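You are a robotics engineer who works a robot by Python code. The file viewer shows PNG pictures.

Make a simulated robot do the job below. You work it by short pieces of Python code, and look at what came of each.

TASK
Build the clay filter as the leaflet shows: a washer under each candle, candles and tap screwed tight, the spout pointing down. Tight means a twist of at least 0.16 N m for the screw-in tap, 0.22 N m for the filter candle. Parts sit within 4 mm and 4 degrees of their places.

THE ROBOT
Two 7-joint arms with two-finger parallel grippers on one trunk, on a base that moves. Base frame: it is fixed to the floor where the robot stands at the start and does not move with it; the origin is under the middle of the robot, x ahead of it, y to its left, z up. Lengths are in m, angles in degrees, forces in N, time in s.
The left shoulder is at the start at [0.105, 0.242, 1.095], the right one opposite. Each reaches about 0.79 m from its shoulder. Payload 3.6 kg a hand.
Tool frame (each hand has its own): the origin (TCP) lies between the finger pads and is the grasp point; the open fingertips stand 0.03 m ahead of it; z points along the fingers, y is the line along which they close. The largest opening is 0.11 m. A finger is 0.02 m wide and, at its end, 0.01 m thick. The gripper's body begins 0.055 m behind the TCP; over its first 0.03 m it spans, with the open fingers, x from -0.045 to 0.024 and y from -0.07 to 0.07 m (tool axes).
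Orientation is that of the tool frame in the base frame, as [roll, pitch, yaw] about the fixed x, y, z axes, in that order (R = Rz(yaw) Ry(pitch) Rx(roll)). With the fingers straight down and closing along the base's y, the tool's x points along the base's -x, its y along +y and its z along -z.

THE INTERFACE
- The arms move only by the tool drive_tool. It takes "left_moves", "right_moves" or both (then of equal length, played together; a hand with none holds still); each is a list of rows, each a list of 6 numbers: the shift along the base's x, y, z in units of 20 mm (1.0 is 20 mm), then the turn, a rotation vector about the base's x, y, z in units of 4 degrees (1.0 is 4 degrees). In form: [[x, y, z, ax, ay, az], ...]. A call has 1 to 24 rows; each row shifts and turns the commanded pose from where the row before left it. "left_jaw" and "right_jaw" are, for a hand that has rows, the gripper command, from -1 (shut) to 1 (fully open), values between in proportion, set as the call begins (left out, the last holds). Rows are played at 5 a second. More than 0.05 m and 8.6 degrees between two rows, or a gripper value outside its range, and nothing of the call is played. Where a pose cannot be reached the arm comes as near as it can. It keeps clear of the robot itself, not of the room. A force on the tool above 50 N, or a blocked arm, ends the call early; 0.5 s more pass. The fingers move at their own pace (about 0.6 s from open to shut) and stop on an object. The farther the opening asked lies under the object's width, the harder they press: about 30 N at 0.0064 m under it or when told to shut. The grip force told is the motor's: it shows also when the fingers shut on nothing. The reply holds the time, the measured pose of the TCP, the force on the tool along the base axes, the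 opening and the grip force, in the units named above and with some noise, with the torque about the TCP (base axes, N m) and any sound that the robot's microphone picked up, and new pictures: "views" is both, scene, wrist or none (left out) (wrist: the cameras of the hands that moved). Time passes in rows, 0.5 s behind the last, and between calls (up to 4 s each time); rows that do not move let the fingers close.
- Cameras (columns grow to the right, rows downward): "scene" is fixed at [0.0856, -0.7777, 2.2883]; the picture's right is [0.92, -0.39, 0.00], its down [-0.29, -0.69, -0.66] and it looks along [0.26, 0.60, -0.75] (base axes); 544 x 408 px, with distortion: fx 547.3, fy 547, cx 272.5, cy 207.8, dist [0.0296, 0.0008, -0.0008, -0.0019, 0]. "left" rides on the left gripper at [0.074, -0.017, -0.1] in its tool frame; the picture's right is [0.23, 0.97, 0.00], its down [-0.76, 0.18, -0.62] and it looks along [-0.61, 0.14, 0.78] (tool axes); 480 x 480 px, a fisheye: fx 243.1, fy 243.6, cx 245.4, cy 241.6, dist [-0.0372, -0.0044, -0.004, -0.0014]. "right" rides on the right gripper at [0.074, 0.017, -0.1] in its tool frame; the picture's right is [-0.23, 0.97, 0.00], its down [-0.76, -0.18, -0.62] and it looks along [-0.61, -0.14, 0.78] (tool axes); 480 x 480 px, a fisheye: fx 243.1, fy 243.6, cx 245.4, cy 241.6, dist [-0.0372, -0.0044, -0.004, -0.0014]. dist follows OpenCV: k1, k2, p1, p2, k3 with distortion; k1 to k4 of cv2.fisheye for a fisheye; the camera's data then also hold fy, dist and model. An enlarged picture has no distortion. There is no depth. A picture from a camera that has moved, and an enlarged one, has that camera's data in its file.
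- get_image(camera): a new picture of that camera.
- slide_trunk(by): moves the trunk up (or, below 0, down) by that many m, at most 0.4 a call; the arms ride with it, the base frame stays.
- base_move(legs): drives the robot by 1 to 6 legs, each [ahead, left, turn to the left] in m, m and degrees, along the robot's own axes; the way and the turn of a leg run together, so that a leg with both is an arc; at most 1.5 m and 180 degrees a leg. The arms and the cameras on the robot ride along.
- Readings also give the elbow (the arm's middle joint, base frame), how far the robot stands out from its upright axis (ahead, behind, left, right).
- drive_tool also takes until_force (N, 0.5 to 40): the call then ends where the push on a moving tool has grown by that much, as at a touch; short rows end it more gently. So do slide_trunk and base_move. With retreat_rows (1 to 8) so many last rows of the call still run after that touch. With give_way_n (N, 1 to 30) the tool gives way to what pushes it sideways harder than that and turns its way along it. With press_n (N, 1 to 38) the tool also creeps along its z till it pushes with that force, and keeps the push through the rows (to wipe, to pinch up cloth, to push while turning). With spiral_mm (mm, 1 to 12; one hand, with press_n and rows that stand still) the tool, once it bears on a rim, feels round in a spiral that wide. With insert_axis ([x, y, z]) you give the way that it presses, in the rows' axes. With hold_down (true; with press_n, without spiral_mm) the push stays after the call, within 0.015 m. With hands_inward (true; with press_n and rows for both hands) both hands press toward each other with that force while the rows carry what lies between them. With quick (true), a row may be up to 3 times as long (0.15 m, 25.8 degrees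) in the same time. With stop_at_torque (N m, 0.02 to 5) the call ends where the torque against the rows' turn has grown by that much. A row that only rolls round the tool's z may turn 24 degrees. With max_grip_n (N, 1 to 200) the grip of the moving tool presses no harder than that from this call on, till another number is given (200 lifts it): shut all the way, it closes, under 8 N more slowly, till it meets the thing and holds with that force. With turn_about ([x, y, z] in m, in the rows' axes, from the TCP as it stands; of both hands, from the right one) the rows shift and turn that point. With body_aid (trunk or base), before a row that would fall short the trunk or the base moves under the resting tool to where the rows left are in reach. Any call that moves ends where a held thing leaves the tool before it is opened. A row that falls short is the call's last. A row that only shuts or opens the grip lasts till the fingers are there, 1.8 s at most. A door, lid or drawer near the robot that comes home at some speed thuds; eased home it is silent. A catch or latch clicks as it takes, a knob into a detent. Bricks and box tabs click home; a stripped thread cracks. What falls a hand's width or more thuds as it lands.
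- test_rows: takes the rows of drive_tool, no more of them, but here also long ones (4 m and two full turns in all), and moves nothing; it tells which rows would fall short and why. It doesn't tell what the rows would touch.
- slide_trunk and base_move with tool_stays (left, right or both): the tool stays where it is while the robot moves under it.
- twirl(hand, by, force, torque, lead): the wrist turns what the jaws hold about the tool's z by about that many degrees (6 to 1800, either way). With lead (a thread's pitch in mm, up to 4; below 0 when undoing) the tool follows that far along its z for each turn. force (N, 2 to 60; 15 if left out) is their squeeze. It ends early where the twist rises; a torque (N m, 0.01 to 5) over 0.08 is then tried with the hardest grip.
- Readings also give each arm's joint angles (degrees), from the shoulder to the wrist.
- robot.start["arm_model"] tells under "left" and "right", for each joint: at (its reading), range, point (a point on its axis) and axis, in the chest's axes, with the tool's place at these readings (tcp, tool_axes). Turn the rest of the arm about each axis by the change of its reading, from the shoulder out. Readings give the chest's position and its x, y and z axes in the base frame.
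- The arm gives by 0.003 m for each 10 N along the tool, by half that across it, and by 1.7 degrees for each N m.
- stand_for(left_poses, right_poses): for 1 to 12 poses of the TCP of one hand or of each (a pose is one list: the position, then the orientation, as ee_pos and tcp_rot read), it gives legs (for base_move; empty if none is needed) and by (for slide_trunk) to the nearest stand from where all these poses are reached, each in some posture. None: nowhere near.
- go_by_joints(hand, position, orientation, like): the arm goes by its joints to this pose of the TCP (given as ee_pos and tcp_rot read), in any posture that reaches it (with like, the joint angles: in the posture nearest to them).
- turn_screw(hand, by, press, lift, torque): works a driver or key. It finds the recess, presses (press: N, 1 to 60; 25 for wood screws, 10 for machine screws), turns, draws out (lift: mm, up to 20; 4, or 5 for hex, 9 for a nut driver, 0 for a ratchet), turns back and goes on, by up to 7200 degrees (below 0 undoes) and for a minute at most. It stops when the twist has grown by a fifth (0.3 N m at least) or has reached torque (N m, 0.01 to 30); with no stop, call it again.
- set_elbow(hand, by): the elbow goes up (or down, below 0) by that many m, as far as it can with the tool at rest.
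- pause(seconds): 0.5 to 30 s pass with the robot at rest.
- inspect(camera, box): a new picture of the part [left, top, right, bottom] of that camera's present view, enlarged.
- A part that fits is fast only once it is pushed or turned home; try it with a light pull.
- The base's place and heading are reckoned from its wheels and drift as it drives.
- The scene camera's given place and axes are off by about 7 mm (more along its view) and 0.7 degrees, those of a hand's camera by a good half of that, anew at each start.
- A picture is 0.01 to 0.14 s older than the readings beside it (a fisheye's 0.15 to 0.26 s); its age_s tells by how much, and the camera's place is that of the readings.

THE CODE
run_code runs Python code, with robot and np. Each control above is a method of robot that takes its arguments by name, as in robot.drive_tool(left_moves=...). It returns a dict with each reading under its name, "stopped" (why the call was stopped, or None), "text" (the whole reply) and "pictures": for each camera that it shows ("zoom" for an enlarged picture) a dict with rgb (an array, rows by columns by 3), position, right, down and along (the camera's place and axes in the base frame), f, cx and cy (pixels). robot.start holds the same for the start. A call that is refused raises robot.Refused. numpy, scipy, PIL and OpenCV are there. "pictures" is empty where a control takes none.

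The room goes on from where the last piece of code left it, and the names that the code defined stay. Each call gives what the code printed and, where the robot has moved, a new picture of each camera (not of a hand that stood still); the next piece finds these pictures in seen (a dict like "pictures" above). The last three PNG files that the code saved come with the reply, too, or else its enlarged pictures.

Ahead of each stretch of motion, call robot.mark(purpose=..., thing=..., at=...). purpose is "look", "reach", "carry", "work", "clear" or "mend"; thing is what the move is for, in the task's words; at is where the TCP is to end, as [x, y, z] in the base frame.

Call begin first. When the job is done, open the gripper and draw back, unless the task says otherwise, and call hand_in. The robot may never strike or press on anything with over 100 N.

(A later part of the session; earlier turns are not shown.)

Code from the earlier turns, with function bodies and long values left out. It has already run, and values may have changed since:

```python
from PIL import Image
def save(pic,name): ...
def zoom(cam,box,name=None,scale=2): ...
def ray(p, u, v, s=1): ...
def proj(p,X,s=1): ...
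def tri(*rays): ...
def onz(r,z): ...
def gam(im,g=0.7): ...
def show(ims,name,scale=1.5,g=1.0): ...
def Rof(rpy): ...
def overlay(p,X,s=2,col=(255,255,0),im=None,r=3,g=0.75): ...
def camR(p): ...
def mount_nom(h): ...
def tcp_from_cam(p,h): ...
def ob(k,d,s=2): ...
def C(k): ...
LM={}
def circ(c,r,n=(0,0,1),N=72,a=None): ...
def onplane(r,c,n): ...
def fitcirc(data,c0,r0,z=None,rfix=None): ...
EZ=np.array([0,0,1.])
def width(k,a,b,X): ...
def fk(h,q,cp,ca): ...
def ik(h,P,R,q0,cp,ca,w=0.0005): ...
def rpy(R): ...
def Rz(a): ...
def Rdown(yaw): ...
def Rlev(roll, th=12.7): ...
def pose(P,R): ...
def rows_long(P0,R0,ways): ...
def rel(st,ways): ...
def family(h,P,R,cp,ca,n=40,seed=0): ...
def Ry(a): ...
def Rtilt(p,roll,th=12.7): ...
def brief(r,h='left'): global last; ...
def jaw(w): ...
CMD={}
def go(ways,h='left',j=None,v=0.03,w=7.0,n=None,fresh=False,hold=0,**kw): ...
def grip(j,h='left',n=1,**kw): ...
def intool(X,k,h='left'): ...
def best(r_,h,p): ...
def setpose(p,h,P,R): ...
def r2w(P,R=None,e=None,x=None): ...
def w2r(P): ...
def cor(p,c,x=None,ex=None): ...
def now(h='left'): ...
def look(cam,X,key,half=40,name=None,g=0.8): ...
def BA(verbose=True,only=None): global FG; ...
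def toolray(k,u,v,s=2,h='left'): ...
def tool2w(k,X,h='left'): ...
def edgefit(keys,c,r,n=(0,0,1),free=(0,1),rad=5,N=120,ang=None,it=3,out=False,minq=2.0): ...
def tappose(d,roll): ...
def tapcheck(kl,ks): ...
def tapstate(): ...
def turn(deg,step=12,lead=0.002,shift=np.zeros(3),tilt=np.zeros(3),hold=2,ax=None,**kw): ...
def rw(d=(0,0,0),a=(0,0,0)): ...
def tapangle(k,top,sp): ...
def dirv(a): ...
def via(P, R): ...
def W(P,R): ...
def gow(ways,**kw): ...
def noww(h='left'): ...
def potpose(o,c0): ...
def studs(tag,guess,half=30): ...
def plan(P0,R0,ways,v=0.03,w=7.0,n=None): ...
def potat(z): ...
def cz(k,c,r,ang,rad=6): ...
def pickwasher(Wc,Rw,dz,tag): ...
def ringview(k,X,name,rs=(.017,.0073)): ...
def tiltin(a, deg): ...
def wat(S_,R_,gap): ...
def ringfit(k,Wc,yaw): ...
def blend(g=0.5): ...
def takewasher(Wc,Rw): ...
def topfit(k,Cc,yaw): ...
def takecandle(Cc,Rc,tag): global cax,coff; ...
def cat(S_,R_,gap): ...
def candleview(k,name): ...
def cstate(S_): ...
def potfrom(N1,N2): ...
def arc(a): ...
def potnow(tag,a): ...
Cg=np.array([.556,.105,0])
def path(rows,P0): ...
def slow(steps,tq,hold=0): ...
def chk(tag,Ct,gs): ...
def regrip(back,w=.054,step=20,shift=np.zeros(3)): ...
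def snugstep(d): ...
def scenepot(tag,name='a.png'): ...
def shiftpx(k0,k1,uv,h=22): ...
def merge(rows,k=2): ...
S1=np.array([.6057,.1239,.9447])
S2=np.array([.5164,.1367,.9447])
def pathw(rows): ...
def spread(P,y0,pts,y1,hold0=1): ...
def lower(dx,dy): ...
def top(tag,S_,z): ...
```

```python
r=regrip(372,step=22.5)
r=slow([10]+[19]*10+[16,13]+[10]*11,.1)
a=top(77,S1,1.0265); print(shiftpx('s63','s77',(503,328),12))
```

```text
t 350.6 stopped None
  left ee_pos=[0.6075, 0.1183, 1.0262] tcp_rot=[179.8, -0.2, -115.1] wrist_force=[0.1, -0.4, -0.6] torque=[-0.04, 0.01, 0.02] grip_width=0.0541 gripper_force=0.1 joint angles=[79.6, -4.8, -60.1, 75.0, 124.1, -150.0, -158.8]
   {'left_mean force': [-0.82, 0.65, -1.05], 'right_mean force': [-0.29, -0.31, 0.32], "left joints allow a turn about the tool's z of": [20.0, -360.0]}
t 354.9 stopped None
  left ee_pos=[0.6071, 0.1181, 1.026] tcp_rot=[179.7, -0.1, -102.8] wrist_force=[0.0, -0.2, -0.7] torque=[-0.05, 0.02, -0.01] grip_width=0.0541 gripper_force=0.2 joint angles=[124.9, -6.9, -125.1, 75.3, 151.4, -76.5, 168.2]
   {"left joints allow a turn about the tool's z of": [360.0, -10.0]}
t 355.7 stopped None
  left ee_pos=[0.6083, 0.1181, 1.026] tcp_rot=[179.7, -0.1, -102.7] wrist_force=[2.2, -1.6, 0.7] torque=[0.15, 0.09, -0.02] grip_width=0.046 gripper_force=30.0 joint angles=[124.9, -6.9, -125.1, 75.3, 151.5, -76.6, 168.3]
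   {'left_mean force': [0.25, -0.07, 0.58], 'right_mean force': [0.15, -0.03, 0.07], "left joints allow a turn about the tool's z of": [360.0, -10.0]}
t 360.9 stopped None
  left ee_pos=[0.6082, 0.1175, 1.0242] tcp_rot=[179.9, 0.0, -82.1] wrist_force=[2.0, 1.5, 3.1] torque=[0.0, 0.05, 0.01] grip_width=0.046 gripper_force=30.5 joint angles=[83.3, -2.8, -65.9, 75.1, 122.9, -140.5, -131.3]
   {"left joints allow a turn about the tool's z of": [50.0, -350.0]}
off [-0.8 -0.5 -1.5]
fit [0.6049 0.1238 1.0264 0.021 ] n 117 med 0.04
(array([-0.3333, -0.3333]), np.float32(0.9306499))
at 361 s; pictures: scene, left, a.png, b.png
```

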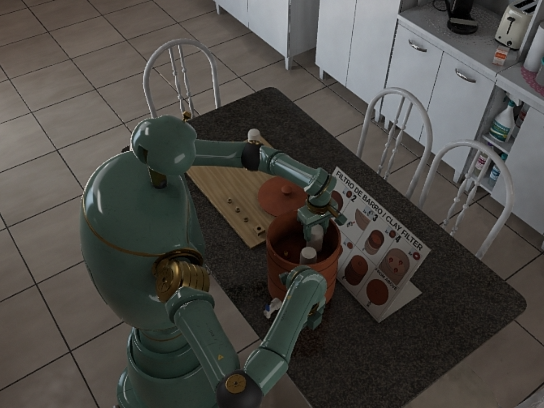

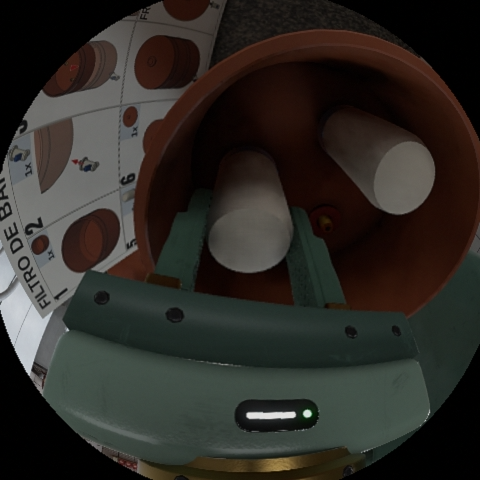

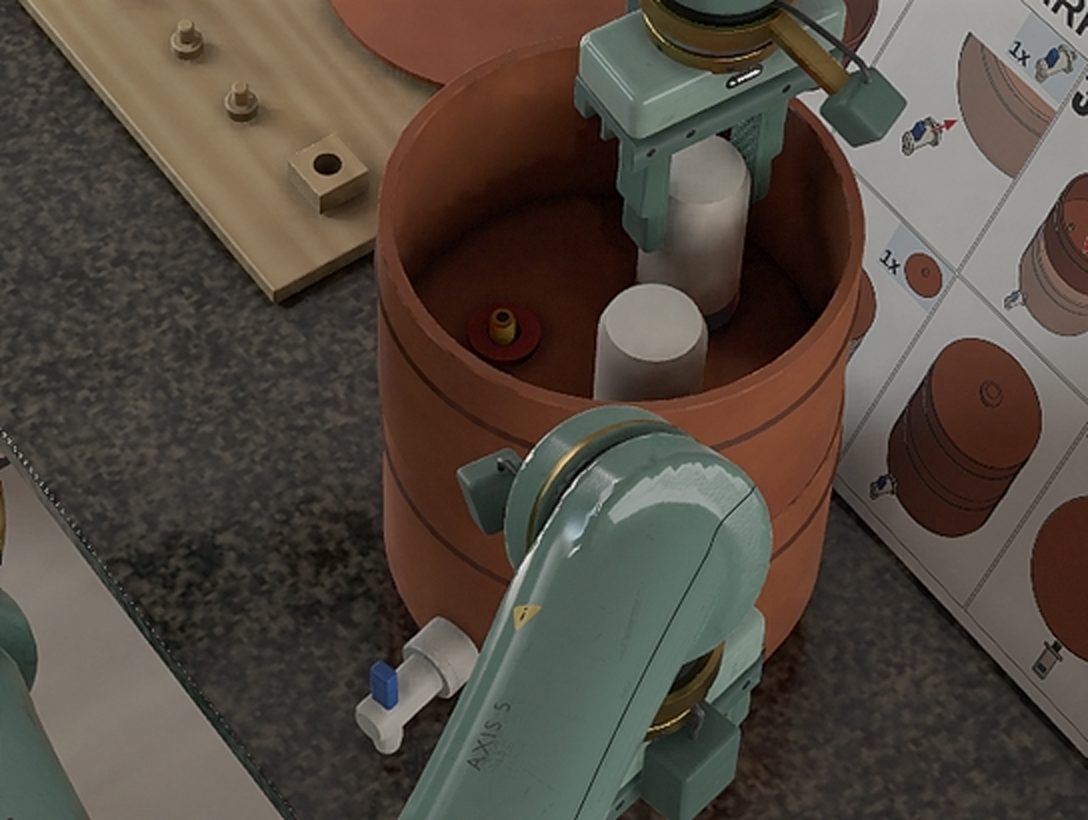

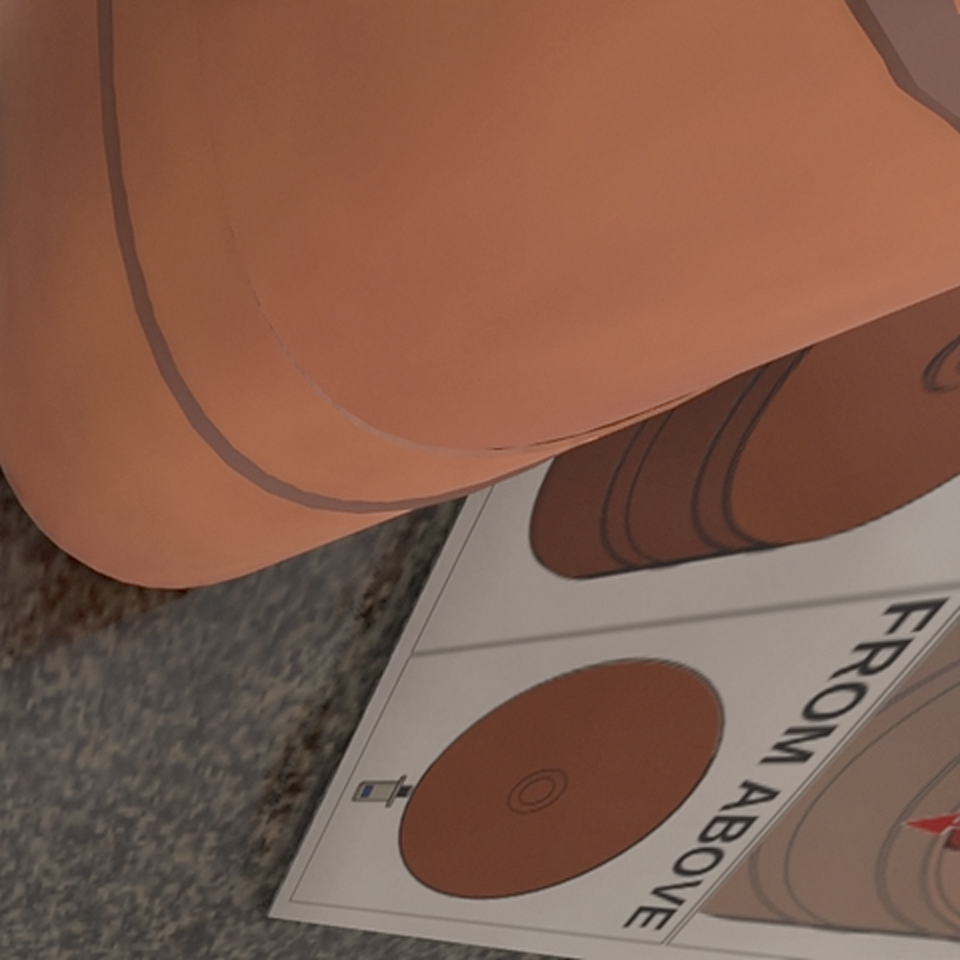

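```python
r=slow([4]*5+[3]*9,.27)
```

```text
t 363.1 stopped stopped in row 8 (left hand): the torque grew by the amount asked; the commanded pose is now the measured one
  left ee_pos=[0.608, 0.1175, 1.024] tcp_rot=[179.9, 0.0, -108.7] wrist_force=[-0.2, 1.6, 1.4] torque=[0.03, 0.01, -0.24] grip_width=0.046 gripper_force=30.2 joint angles=[80.4, -4.3, -61.7, 75.1, 123.4, -147.2, -154.2]
   {"left joints allow a turn about the tool's z of": [30.0, -360.0], 'stopped in row 8 (left hand)': 'the torque grew by the amount asked; the commanded pose is now the measured one'}
at 363 s; pictures: scene, left
```

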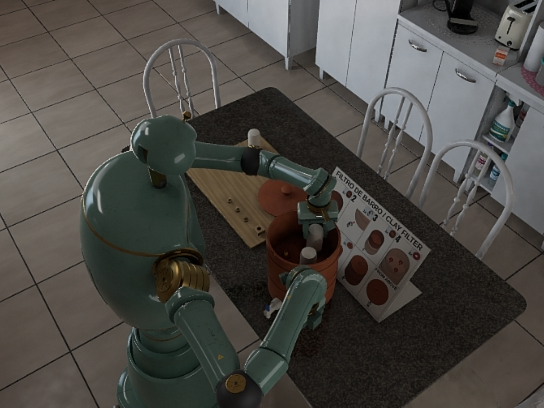

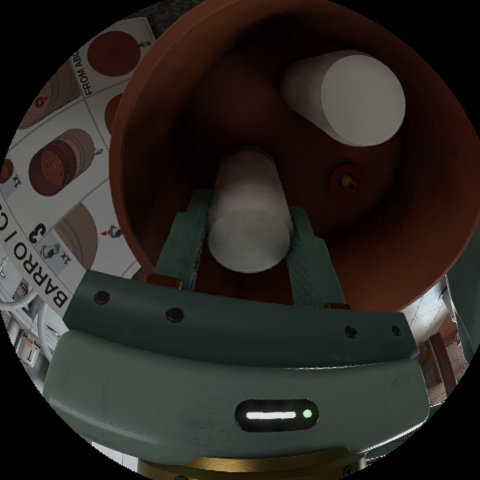

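```python
t=snugstep(5)
scenepot(78); print(shiftpx('s63','s78',(503,328),12))
```

```text
t 364.0 stopped None
  left ee_pos=[0.6082, 0.1173, 1.0241] tcp_rot=[180.0, 0.0, -112.3] wrist_force=[-0.7, 1.1, 0.4] torque=[-0.35, -0.49, 0.46] grip_width=0.0468 gripper_force=30.2 joint angles=[80.1, -4.4, -61.1, 75.1, 123.4, -148.1, -157.2]
   {"left joints allow a turn about the tool's z of": [20.0, -360.0]}
(array([ 0.    , -0.3333]), np.float32(0.93628234))
at 364 s; pictures: scene, left, a.png
```

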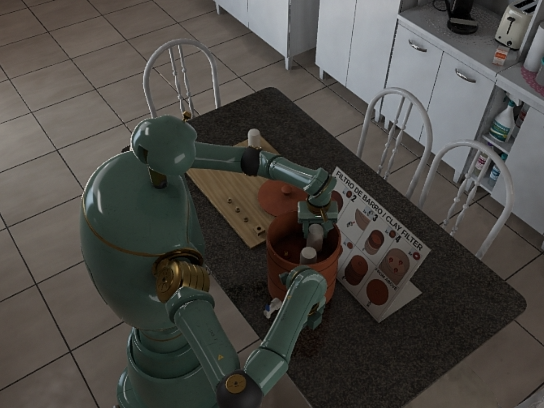

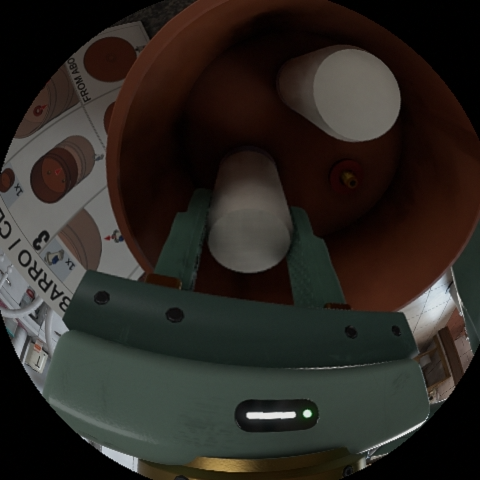

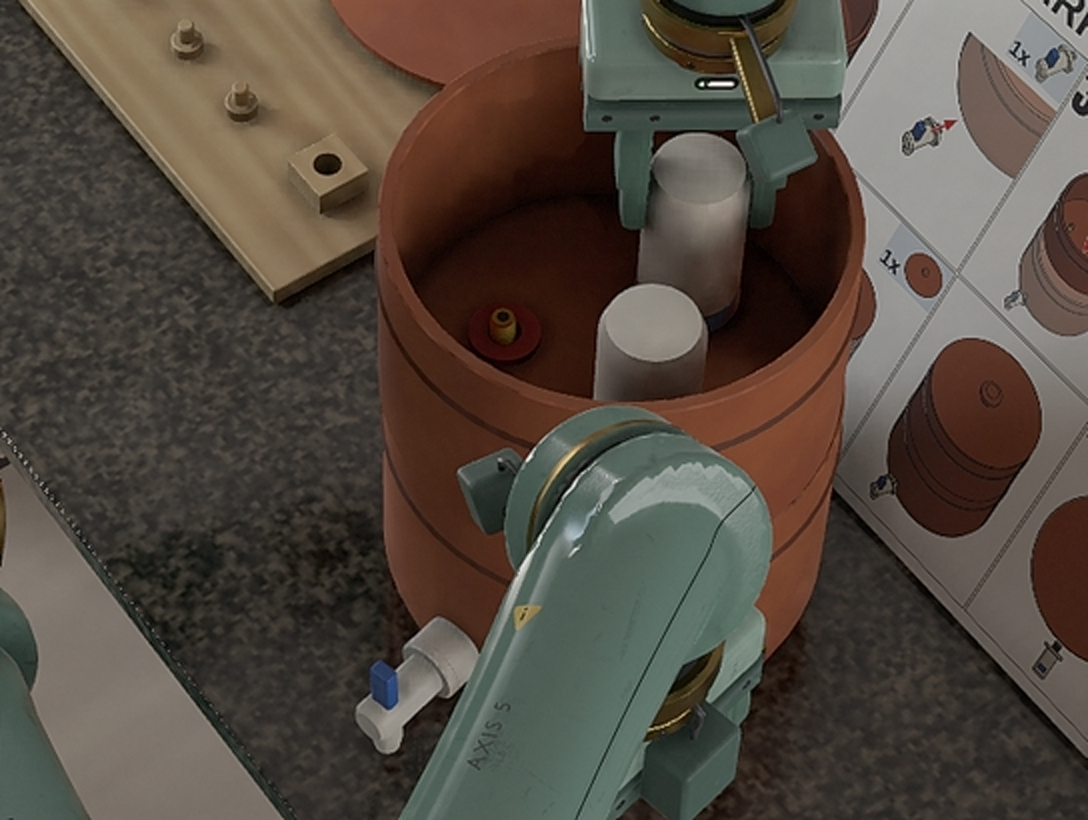

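```python
P,Rh=noww(); y0=np.degrees(np.arctan2(-Rh[1,0],-Rh[0,0])); print(y0)
Cc=LM['c3']; Rc=Rdown(246)
ways=spread(P,y0,[P+EZ*.062,np.array([.612,.25,1.10]),np.array([.648,.62,1.0]),np.r_[Cc[:2],.908]],246)
rows=plan(*now(),[W(*x) for x in ways],0.04,8.4,None); print(len(rows)); print(np.round(pathw(rows)[:8],3))
tr=robot.test_rows(left_moves=merge(rows)+[[0,0,-2.2,0,0,0]])['text']; print(tr[:500])
if tr.startswith('every'):
    robot.mark(purpose='clear',thing='filter candle',at=(P+EZ*.062).tolist())
    r=grip(jaw(.059),n=1); assert r['left_grip_width']>.056
    o=studs(79,[S2],half=30); print([onz(ray(C(k),*uv),.9447)-S2 for k,uv in o])
    robot.mark(purpose='reach',thing='filter candle',at=(Cc-EZ*.002).tolist())
    r=gow(ways,fresh=True,v=.04,w=8.4,hold=2)
    look('left',Cc,'l80_c',half=60)
    a=edgefit(['l80_c'],Cc,.021,free=(0,1),rad=25,it=3,minq=.5); a=edgefit(['l80_c'],a[:3],.021,free=(0,1,2),rad=8,it=4,minq=.3)
    Image.fromarray(overlay(C('l80_c'),circ(a[:3],a[3],N=36),r=1,g=1,col=(255,0,0))).save('b.png')
    scenepot(80); print(shiftpx('s63','s80',(503,328),12))
```

```text
68.38644884541586
25
[[0.605 0.123 1.045]
 [0.605 0.123 1.08 ]
 [0.605 0.128 1.091]
 [0.607 0.156 1.096]
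 [0.609 0.195 1.099]
 [0.611 0.236 1.1  ]
 [0.613 0.268 1.1  ]
 [0.616 0.3   1.097]]
every row is in reach
t 364.7 stopped None
  left ee_pos=[0.6105, 0.1174, 1.025] tcp_rot=[179.9, 0.0, -113.2] wrist_force=[0.2, 1.2, 0.1] torque=[0.01, 0.05, 0.01] grip_width=0.0585 gripper_force=0.0 joint angles=[80.0, -4.6, -60.9, 75.0, 123.4, -148.4, -158.1]
   {'left_mean force': [-0.42, -0.06, -0.78], 'right_mean force': [0.19, 0.27, -0.41], "left joints allow a turn about the tool's z of": [20.0, -360.0]}
l79_s0 [208.46   271.3709] 976 [215.7903 273.5386]
[array([ 0.001 , -0.0005,  0.    ])]
t 370.1 stopped None
  left ee_pos=[0.6689, 0.7603, 0.9152] tcp_rot=[179.9, 0.1, 62.1] wrist_force=[0.5, 0.0, 0.7] torque=[-0.02, 0.01, -0.04] grip_width=0.0585 gripper_force=0.1 joint angles=[74.9, 66.4, -72.6, 57.6, 114.8, -98.7, -92.3]
   {"left joints allow a turn about the tool's z of": [80.0, -270.0]}
t 370.8 stopped None
  left ee_pos=[0.6699, 0.7707, 0.9081] tcp_rot=[179.9, 0.1, 65.5] wrist_force=[0.1, 0.9, 0.4] torque=[0.04, 0.02, -0.04] grip_width=0.0585 gripper_force=0.1 joint angles=[74.6, 65.0, -72.4, 53.3, 114.5, -97.8, -92.2]
   {'left_mean force': [-0.03, -0.05, 0.39], 'right_mean force': [-0.02, 0.19, 0.05], "left joints allow a turn about the tool's z of": [80.0, -270.0]}
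  err mm: read [0.3 0.3 0.1] cam [-1.  -0.6  0.4] deg [-0.24  0.01  0.19]
fit [0.6584 0.7773 0.8663 0.021 ] n 118 med 0.13
fit [0.6583 0.7769 0.8657 0.021 ] n 117 med 0.04
(array([ 0.    , -0.3333]), np.float32(0.89996195))
at 371 s; pictures: scene, left, b.png, a.png
```

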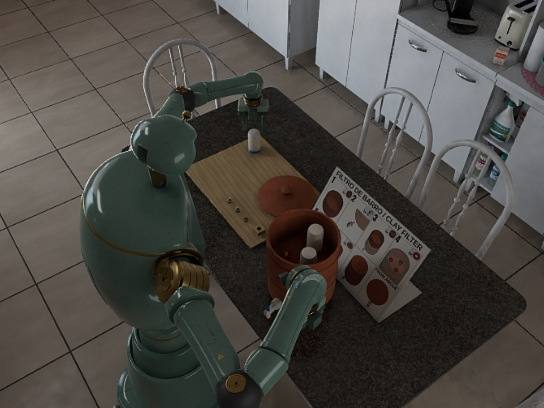

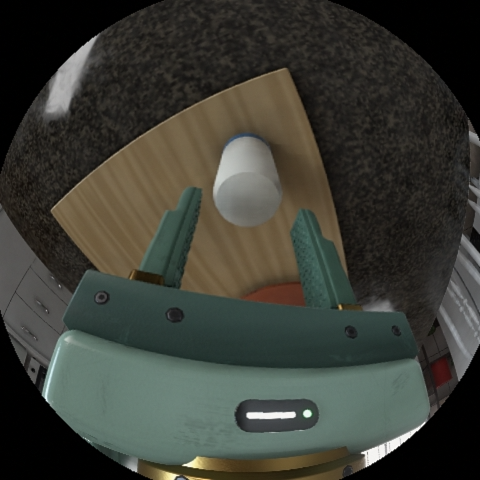

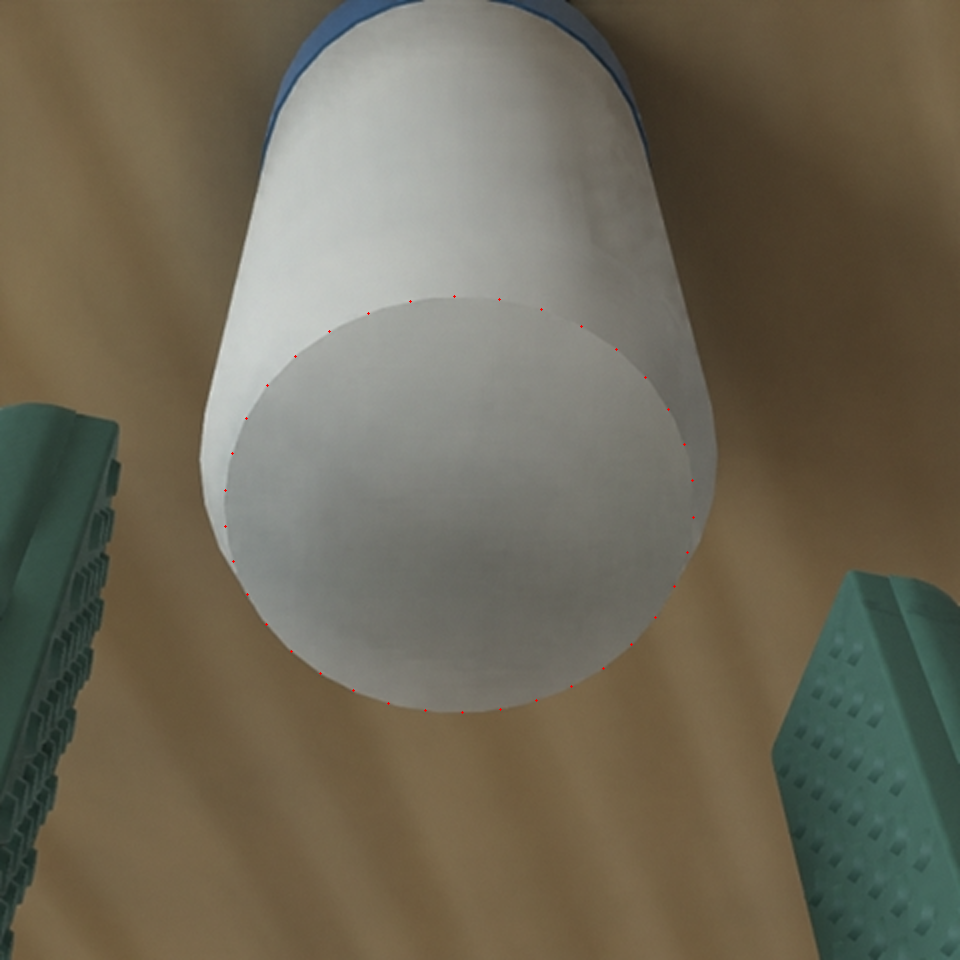

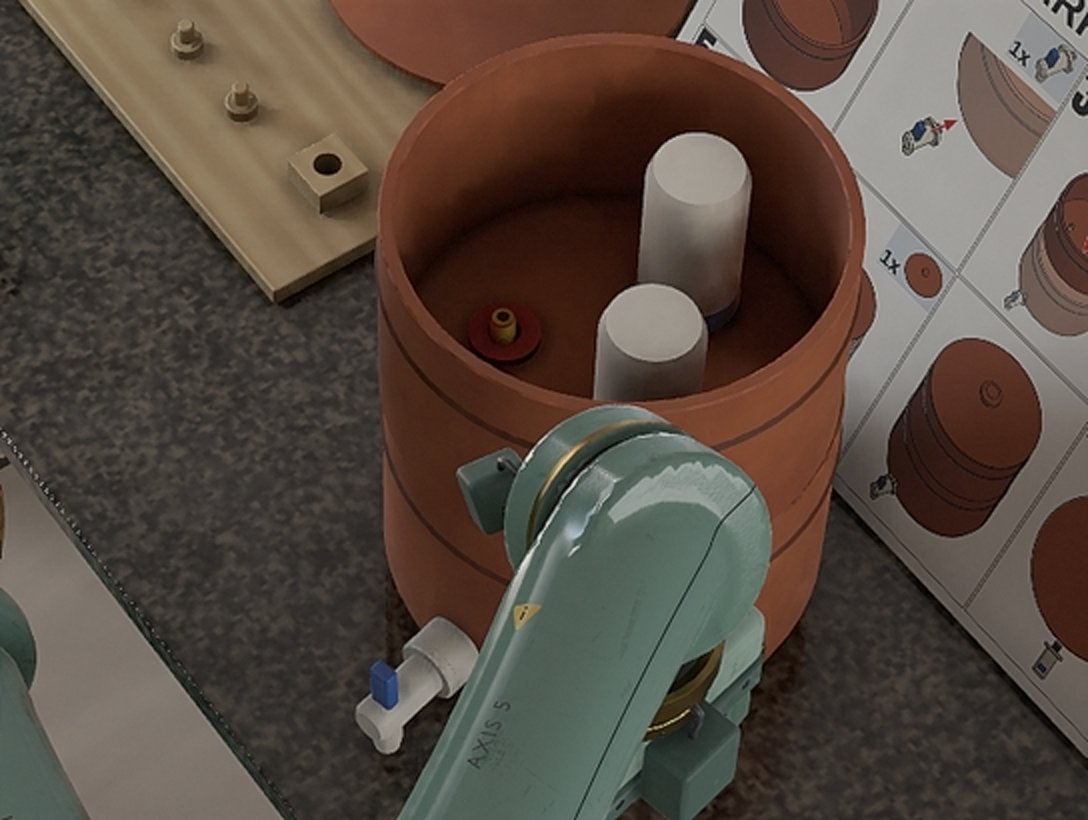

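```python
Cc=np.r_[a[:2],.8658]
takecandle(Cc,Rc,81)
P,Rh=noww(); y0=246; y1=246+174
Rf=Rdown(y1); S2c=S2+[.0002,0,0]
Pf,_=cat(S2c,Rf,.012); print(Pf)
ways=spread(P,y0,[P+EZ*.02,np.array([.635,.66,1.0]),np.array([.562,.34,1.155]),np.r_[Pf[:2]+[.002,.008],1.158],np.r_[Pf[:2],1.13],Pf],y1)
rows=plan(*CMD['left'],[W(*x) for x in ways],0.04,8.4,23); A=np.array(rows); print(np.linalg.norm(A[:,:3],axis=1).max()*.02,np.linalg.norm(A[:,3:],axis=1).max()*4)
print(np.round(np.c_[pathw(rows),np.cumsum(np.array(rows)[:,5])*4],3))
print(robot.test_rows(left_moves=merge(rows)+[[0,0,-1.2,0,0,0]]+[[0,0,0,0,0,-15.2]]*6)['text'][:600])
```

```text
t 372.2 stopped None
  left ee_pos=[0.6685, 0.7715, 0.8631] tcp_rot=[-180.0, 0.1, 65.5] wrist_force=[0.4, -0.4, 1.0] torque=[0.01, 0.02, -0.03] grip_width=0.0585 gripper_force=0.1 joint angles=[69.5, 61.9, -71.9, 48.4, 112.1, -90.8, -97.3]
   {"left joints allow a turn about the tool's z of": [70.0, -270.0]}
  err mm: read [ 0.3  1.1 -0.7] cam [-1.8 -0.4 -1.6] deg [-0.24  0.09  0.19]
t 373.4 stopped None
  left ee_pos=[0.6686, 0.7719, 0.8632] tcp_rot=[-179.9, 0.2, 65.5] wrist_force=[-0.4, -1.2, 0.4] torque=[0.02, -0.03, 0.01] grip_width=0.0464 gripper_force=29.2 joint angles=[69.5, 61.8, -71.8, 48.1, 112.1, -91.1, -97.3]
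   {'left_mean force': [0.18, 0.02, 0.12], 'right_mean force': [0.12, 0.08, -0.1], "left joints allow a turn about the tool's z of": [70.0, -270.0]}
fit [0.6572 0.7789 0.8662 0.021 ] n 117 med 0.04
bottom in tool [ 0.0008 -0.      0.0908] [0.0043 0.0022 1.    ]
[0.517  0.1374 1.0475]
0.048025694887836486 8.320881941989114
[[  0.656   0.78    0.88    0.   ]
 [  0.653   0.774   0.907   5.918]
 [  0.649   0.749   0.937  14.239]
 [  0.643   0.714   0.965  22.56 ]
 [  0.637   0.677   0.989  30.881]
 [  0.63    0.644   1.012  39.202]
 [  0.623   0.612   1.035  47.523]
 [  0.616   0.578   1.058  55.843]
 [  0.608   0.543   1.08   64.164]
 [  0.599   0.507   1.101  72.485]
 [  0.591   0.471   1.12   80.806]
 [  0.582   0.434   1.135  89.127]
 [  0.573   0.397   1.147  97.448]
 [  0.565   0.359   1.153 105.769]
 [  0.556   0.32    1.155 114.09 ]
 [  0.546   0.275   1.156 122.411]
 [  0.536   0.228   1.157 130.731]
 [  0.527   0.186   1.157 139.052]
 [  0.52    0.155   1.158 147.373]
 [  0.516   0.139   1.136 155.694]
 [  0.516   0.139   1.096 164.015]
 [  0.516   0.139   1.064 170.672]
 [  0.516   0.139   1.047 174.   ]]
every row is in reach
at 373 s; pictures: scene, left, b.png
```

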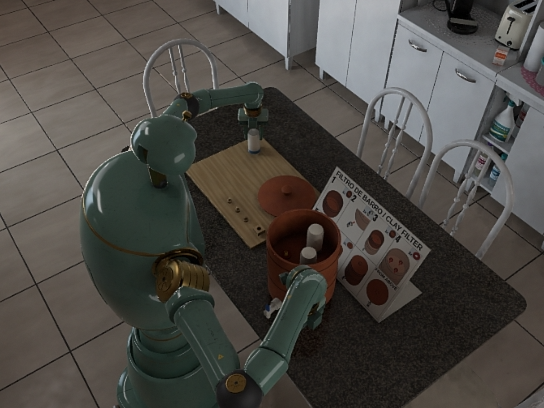

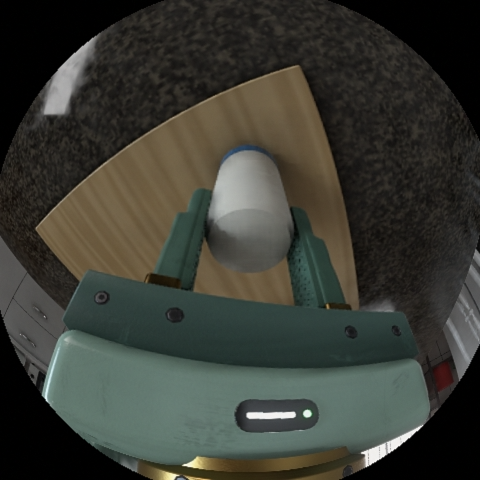

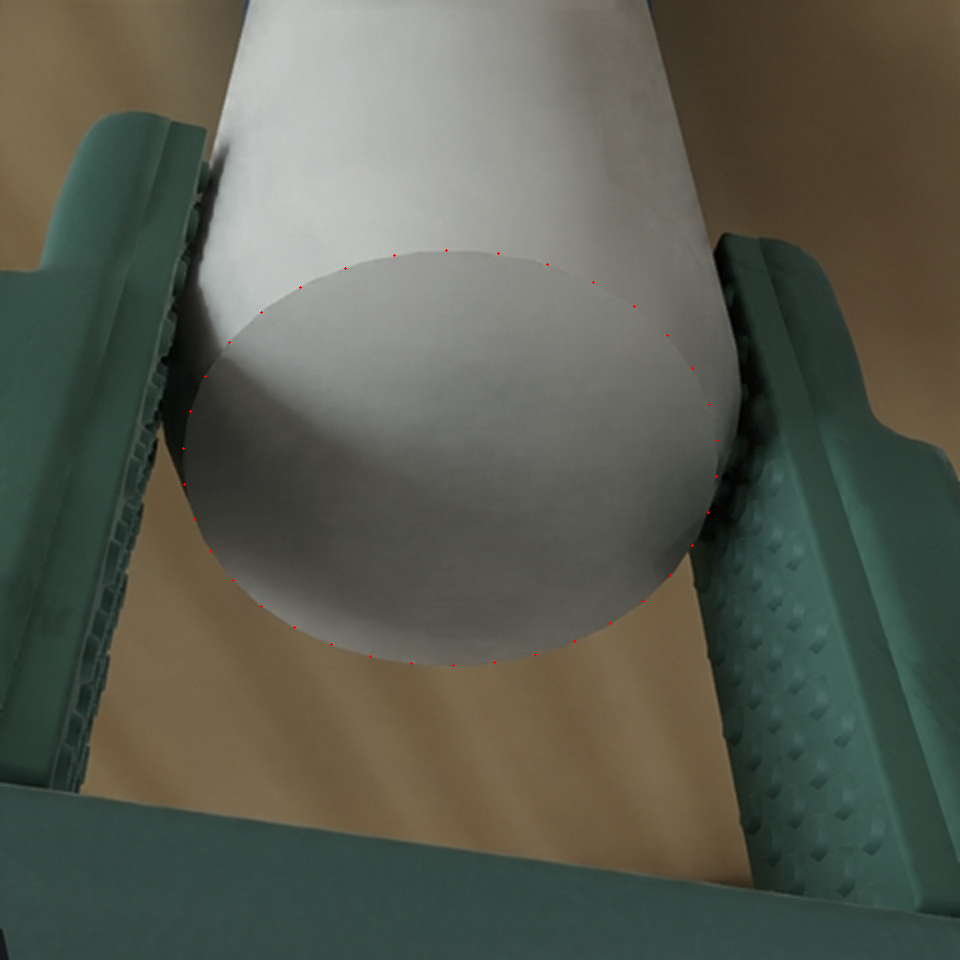

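```python
robot.mark(purpose='carry',thing='filter candle',at=(Pf-EZ*.018).tolist())
r=gow(ways,v=.04,w=8.4,n=23,hold=1)
cstate(S2c)
look('left',S2+EZ*.05,'l82_c',half=75); candleview('l82_c','b.png')
T3=np.array([.5501,.0532,1.0264]); T1=np.array([.6053,.1239,1.0264])
look('left',T3,'l82_1',half=70); a3=edgefit(['l82_1'],T3,.021,free=(0,1,2),rad=12,it=5,minq=.3); print(a3[:3]-T3)
look('left',T1,'l82_2',half=50); a1=edgefit(['l82_2'],T1,.021,free=(0,1),rad=12,it=5,minq=.3); print(a1[:3]-T1)
Image.fromarray(np.concatenate([overlay(C('l82_1'),circ(a3[:3],a3[3],N=36),r=1,g=1,col=(255,0,0)),overlay(C('l82_2'),circ(a1[:3],a1[3],N=36),r=1,g=1,col=(255,0,0))],1)[::2,::2]).save('a.png')
```

```text
t 378.7 stopped None
  left ee_pos=[0.5195, 0.1351, 1.0466] tcp_rot=[179.7, 0.0, -120.7] wrist_force=[0.0, 0.1, -0.6] torque=[0.0, 0.01, -0.01] grip_width=0.0464 gripper_force=29.9 joint angles=[130.1, 0.1, -116.2, 98.4, 143.1, -74.8, 168.4]
   {"left joints allow a turn about the tool's z of": [360.0, -20.0]}
  err mm: read [-0.1  2.6 -0.9] cam [-0.7  3.   0.2] deg [ 0.06  0.18 -0.07]
  bottom-stud mm [-1.4  2.2 12.2] yaw 60.0 tilt [-0.2   0.07] F [0.0, 0.1, -0.6] T [0.0, 0.01, -0.01]
fit [0.5488 0.0534 1.0264 0.021 ] n 119 med 0.07
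[-0.0013  0.0002  0.    ]
fit [0.6049 0.124  1.0264 0.021 ] n 118 med 0.06
[-0.0004  0.0001  0.    ]
at 379 s; pictures: scene, left, b.png, a.png
```

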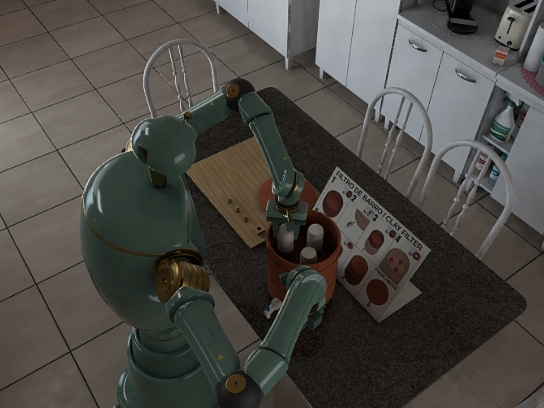

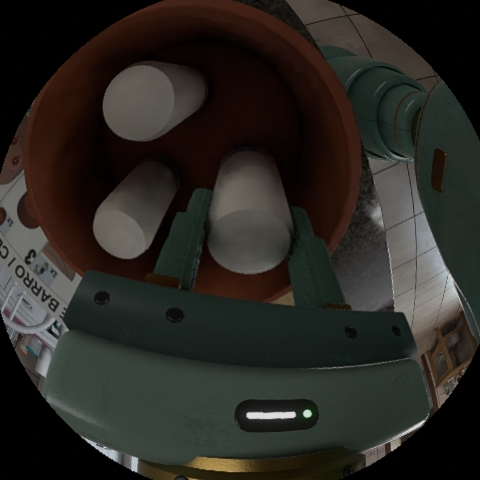

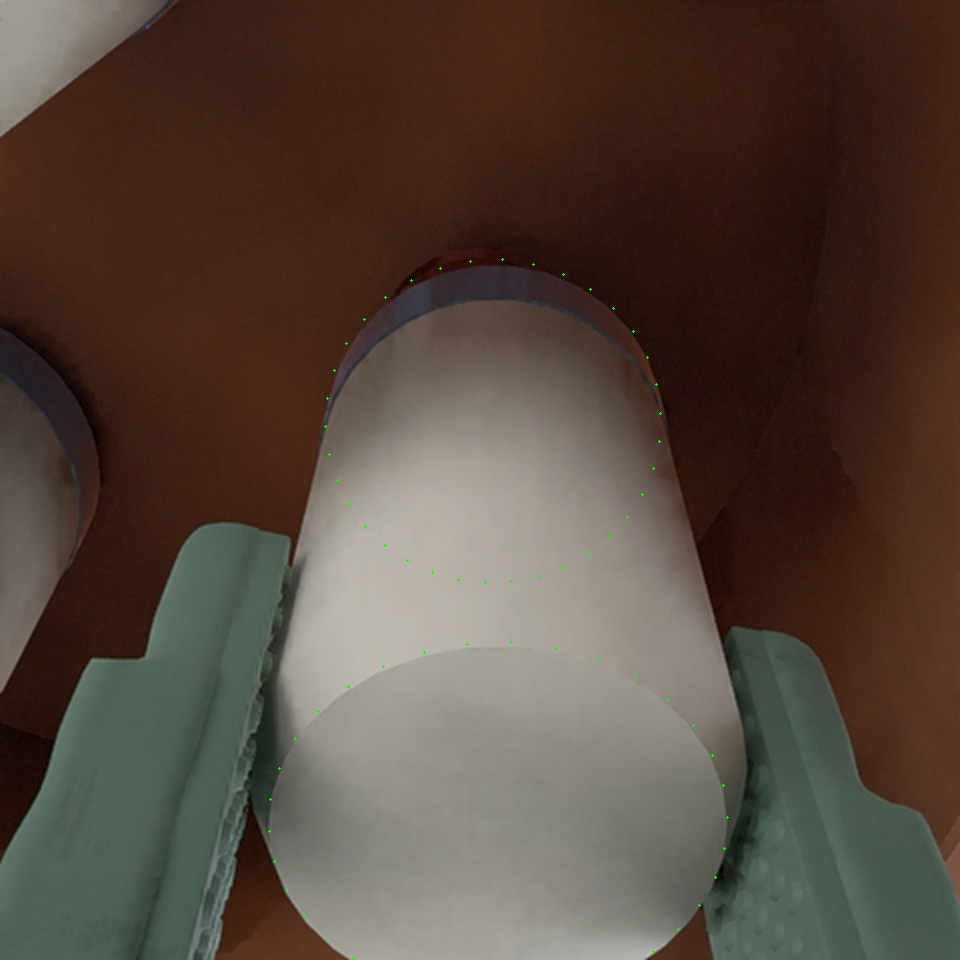

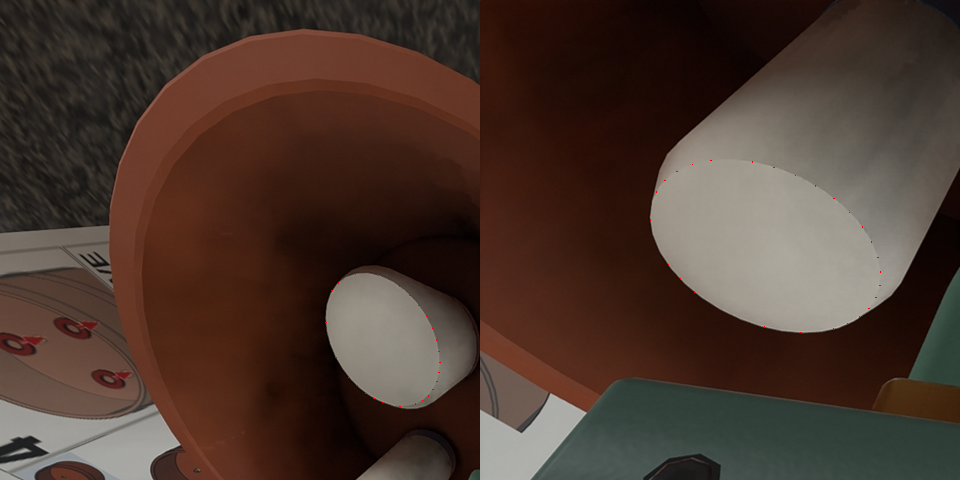

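```python
r=lower(.3,-1.7); cstate(S2c)
```

```text
t 381.1 stopped stopped in row 10 (left hand): the force on the tool changed by as much as was asked; the commanded pose now lies on the row's line, as far along as the tool got
  left ee_pos=[0.5207, 0.1317, 1.0284] tcp_rot=[-180.0, -0.1, -120.8] wrist_force=[0.1, 0.1, -1.0] torque=[-0.02, -0.09, -0.03] grip_width=0.0464 gripper_force=30.9 joint angles=[128.1, -1.1, -117.4, 98.1, 140.3, -72.6, 168.6]
   {"left joints allow a turn about the tool's z of": [360.0, -20.0], 'stopped in row 10 (left hand)': "the force on the tool changed by as much as was asked; the commanded pose now lies on the row's line, as far along as the tool got"}
  bottom-stud mm [-0.5 -1.7 -6.4] yaw 59.9 tilt [-0.05 -0.06] F [0.1, 0.1, -1.0] T [-0.02, -0.09, -0.03]
at 381 s; pictures: scene, left
```

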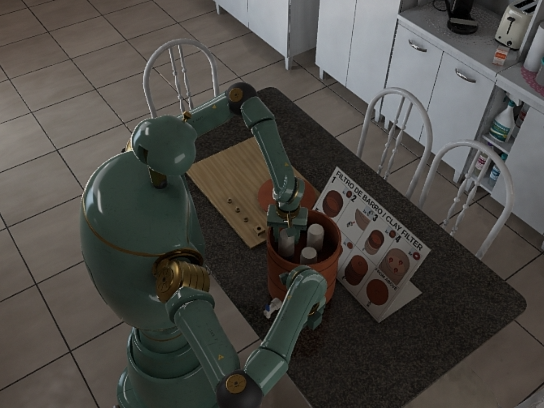

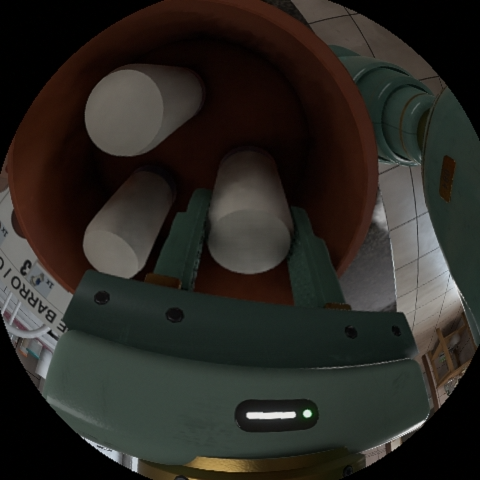

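```python
look('left',T3,'l83_1',half=70); a3=edgefit(['l83_1'],T3,.021,free=(0,1,2),rad=12,it=5,minq=.3); print(a3[:3]-T3)
look('left',T1,'l83_2',half=50); a1=edgefit(['l83_2'],T1,.021,free=(0,1),rad=12,it=5,minq=.3); print(a1[:3]-T1)
robot.mark(purpose='work',thing='filter candle',at=np.r_[S2[:2],1.024].tolist())
r=turn(362,step=18.5,lead=.002,ax=-EZ,shift=np.array([0,.0004,-.0003]),stop_at_torque=0.12)
cstate(S2c); a=top(83,S2,1.030); print(shiftpx('s80','s83',(650,320),30))
```

```text
fit [0.5499 0.052  1.0266 0.021 ] n 118 med 0.05
[-0.0002 -0.0012  0.0002]
fit [0.606  0.1226 1.0264 0.021 ] n 116 med 0.07
[ 0.0007 -0.0013  0.    ]
t 385.8 stopped None
  left ee_pos=[0.5212, 0.1331, 1.0277] tcp_rot=[-179.9, -0.2, -122.5] wrist_force=[1.5, -1.0, -1.9] torque=[0.02, -0.06, -0.04] grip_width=0.0466 gripper_force=29.7 joint angles=[82.3, 2.3, -70.2, 98.4, 132.6, -143.0, -150.2]
   {'left_mean force': [1.47, -0.94, -1.56], 'right_mean force': [0.21, -0.47, 0.02], "left joints allow a turn about the tool's z of": [30.0, -360.0]}
  bottom-stud mm [ 0.  -0.5 -7.5] yaw 58.1 tilt [ 0.01 -0.16] F [1.47, -0.94, -1.56] T [0.02, -0.06, -0.04]
off [ 0.6  0.4 -2. ]
fit [0.5171 0.137  1.0306 0.021 ] n 120 med 0.04
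(array([1.3333, 0.3333]), np.float32(0.9870575))
at 386 s; pictures: scene, a.png, b.png
```

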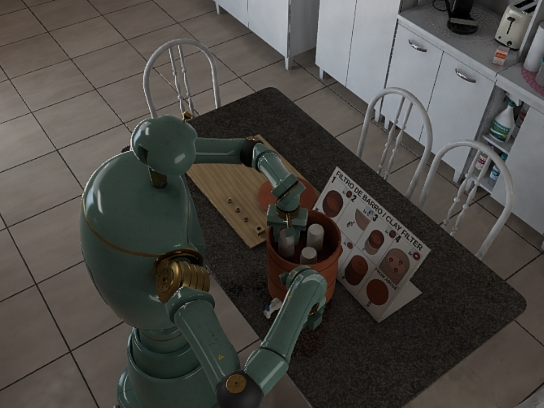

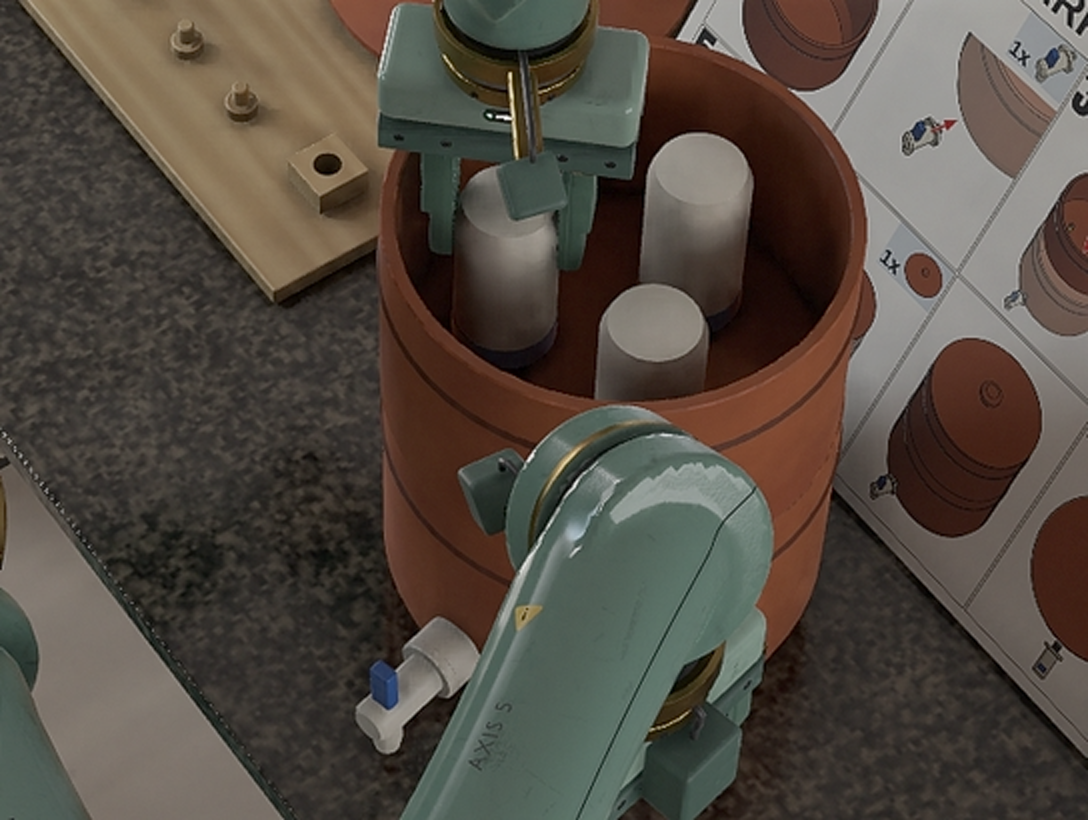

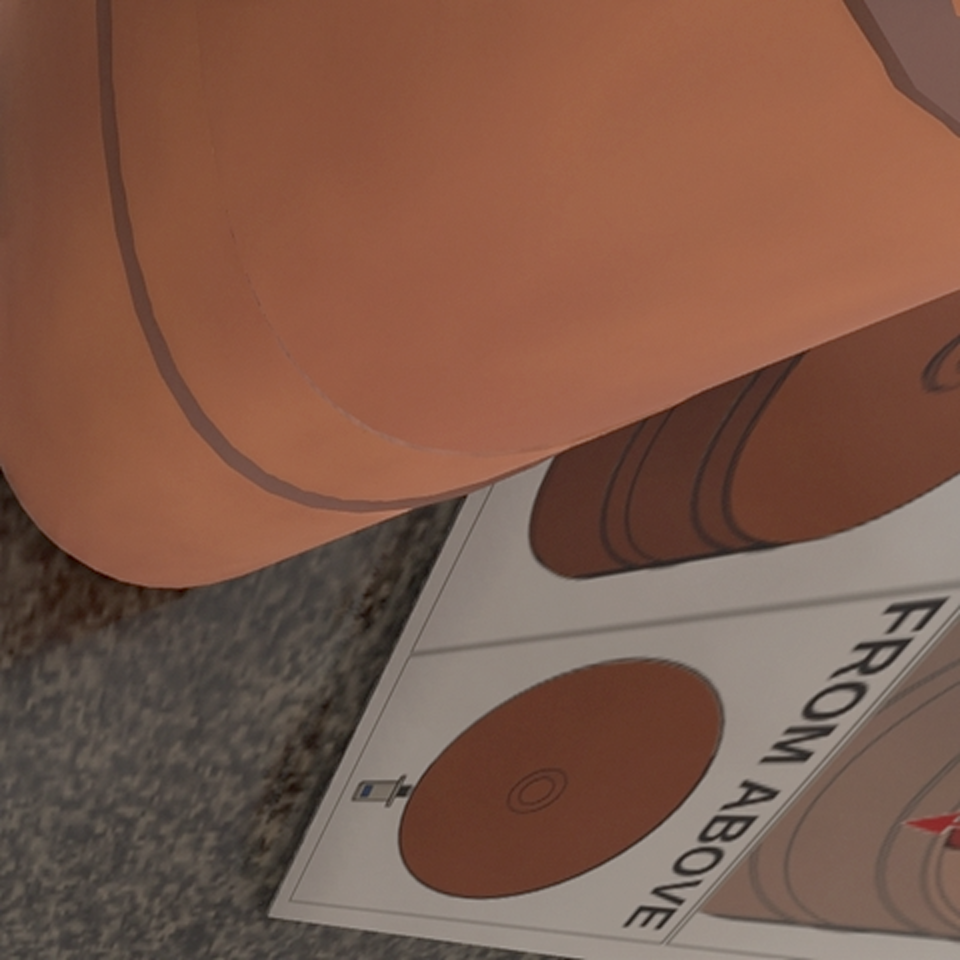

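```python
r=regrip(360,step=22.5)
r=turn(368,step=19,lead=.002,ax=-EZ,stop_at_torque=0.12)
a=top(84,S2,1.028); print(shiftpx('s80','s84',(650,320),30))
assert not r['stopped'] and abs(a[2]-1.0283)<.001 and np.linalg.norm(a[:2]-S2[:2])<.002
r=regrip(368,step=22.5)
r=slow([10]+[19]*14+[16,13,9,6,4,3,3,3,3],.3)
a=top(85,S2,1.0265); print(shiftpx('s80','s85',(650,320),30))
```

```text
t 386.4 stopped None
  left ee_pos=[0.5189, 0.1318, 1.0275] tcp_rot=[-180.0, -0.2, -122.6] wrist_force=[-0.2, 0.3, 0.4] torque=[-0.03, -0.04, 0.01] grip_width=0.0535 gripper_force=0.1 joint angles=[82.4, 2.3, -70.2, 98.4, 132.8, -143.0, -150.1]
   {'left_mean force': [0.52, -0.15, -0.6], 'right_mean force': [-0.04, -0.04, 0.23], "left joints allow a turn about the tool's z of": [30.0, -360.0]}
t 390.3 stopped None
  left ee_pos=[0.5211, 0.1322, 1.027] tcp_rot=[-179.9, -0.1, -122.4] wrist_force=[-0.1, 0.7, 0.0] torque=[-0.01, -0.01, 0.0] grip_width=0.0535 gripper_force=0.1 joint angles=[135.5, -5.6, -125.4, 98.3, 147.8, -62.9, 157.6]
   {"left joints allow a turn about the tool's z of": [360.0, -30.0]}
t 391.1 stopped None
  left ee_pos=[0.5211, 0.132, 1.0272] tcp_rot=[-180.0, 0.0, -122.6] wrist_force=[-1.6, 0.9, -0.6] torque=[-0.04, -0.02, -0.03] grip_width=0.0465 gripper_force=29.7 joint angles=[135.4, -5.6, -125.3, 98.2, 148.0, -63.2, 157.4]
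   {'left_mean force': [-0.83, 1.28, -0.09], 'right_mean force': [-0.02, 0.07, -0.28], "left joints allow a turn about the tool's z of": [360.0, -30.0]}
t 395.8 stopped None
  left ee_pos=[0.5211, 0.1339, 1.0247] tcp_rot=[-180.0, 0.1, -131.0] wrist_force=[2.1, 1.4, 2.4] torque=[-0.01, -0.02, 0.03] grip_width=0.0464 gripper_force=30.3 joint angles=[80.2, 1.5, -68.4, 98.3, 134.2, -147.9, -155.4]
   {'left_mean force': [1.68, 1.93, 1.1], 'right_mean force': [-0.06, -0.35, 0.25], "left joints allow a turn about the tool's z of": [30.0, -360.0]}
off [ 2.   1.5 -2.9]
fit [0.5183 0.1379 1.028  0.021 ] n 120 med 0.04
(array([ 1.    , -0.6667]), np.float32(0.98818684))
Traceback (most recent call last):
  File "code130", line 4, in <module>
    assert not r['stopped'] and abs(a[2]-1.0283)<.001 and np.linalg.norm(a[:2]-S2[:2])<.002
           ^^^^^^^^^^^^^^^^^^^^^^^^^^^^^^^^^^^^^^^^^^^^^^^^^^^^^^^^^^^^^^^^^^^^^^^^^^^^^^^^
AssertionError
at 396 s; pictures: scene, left, a.png, b.png
```

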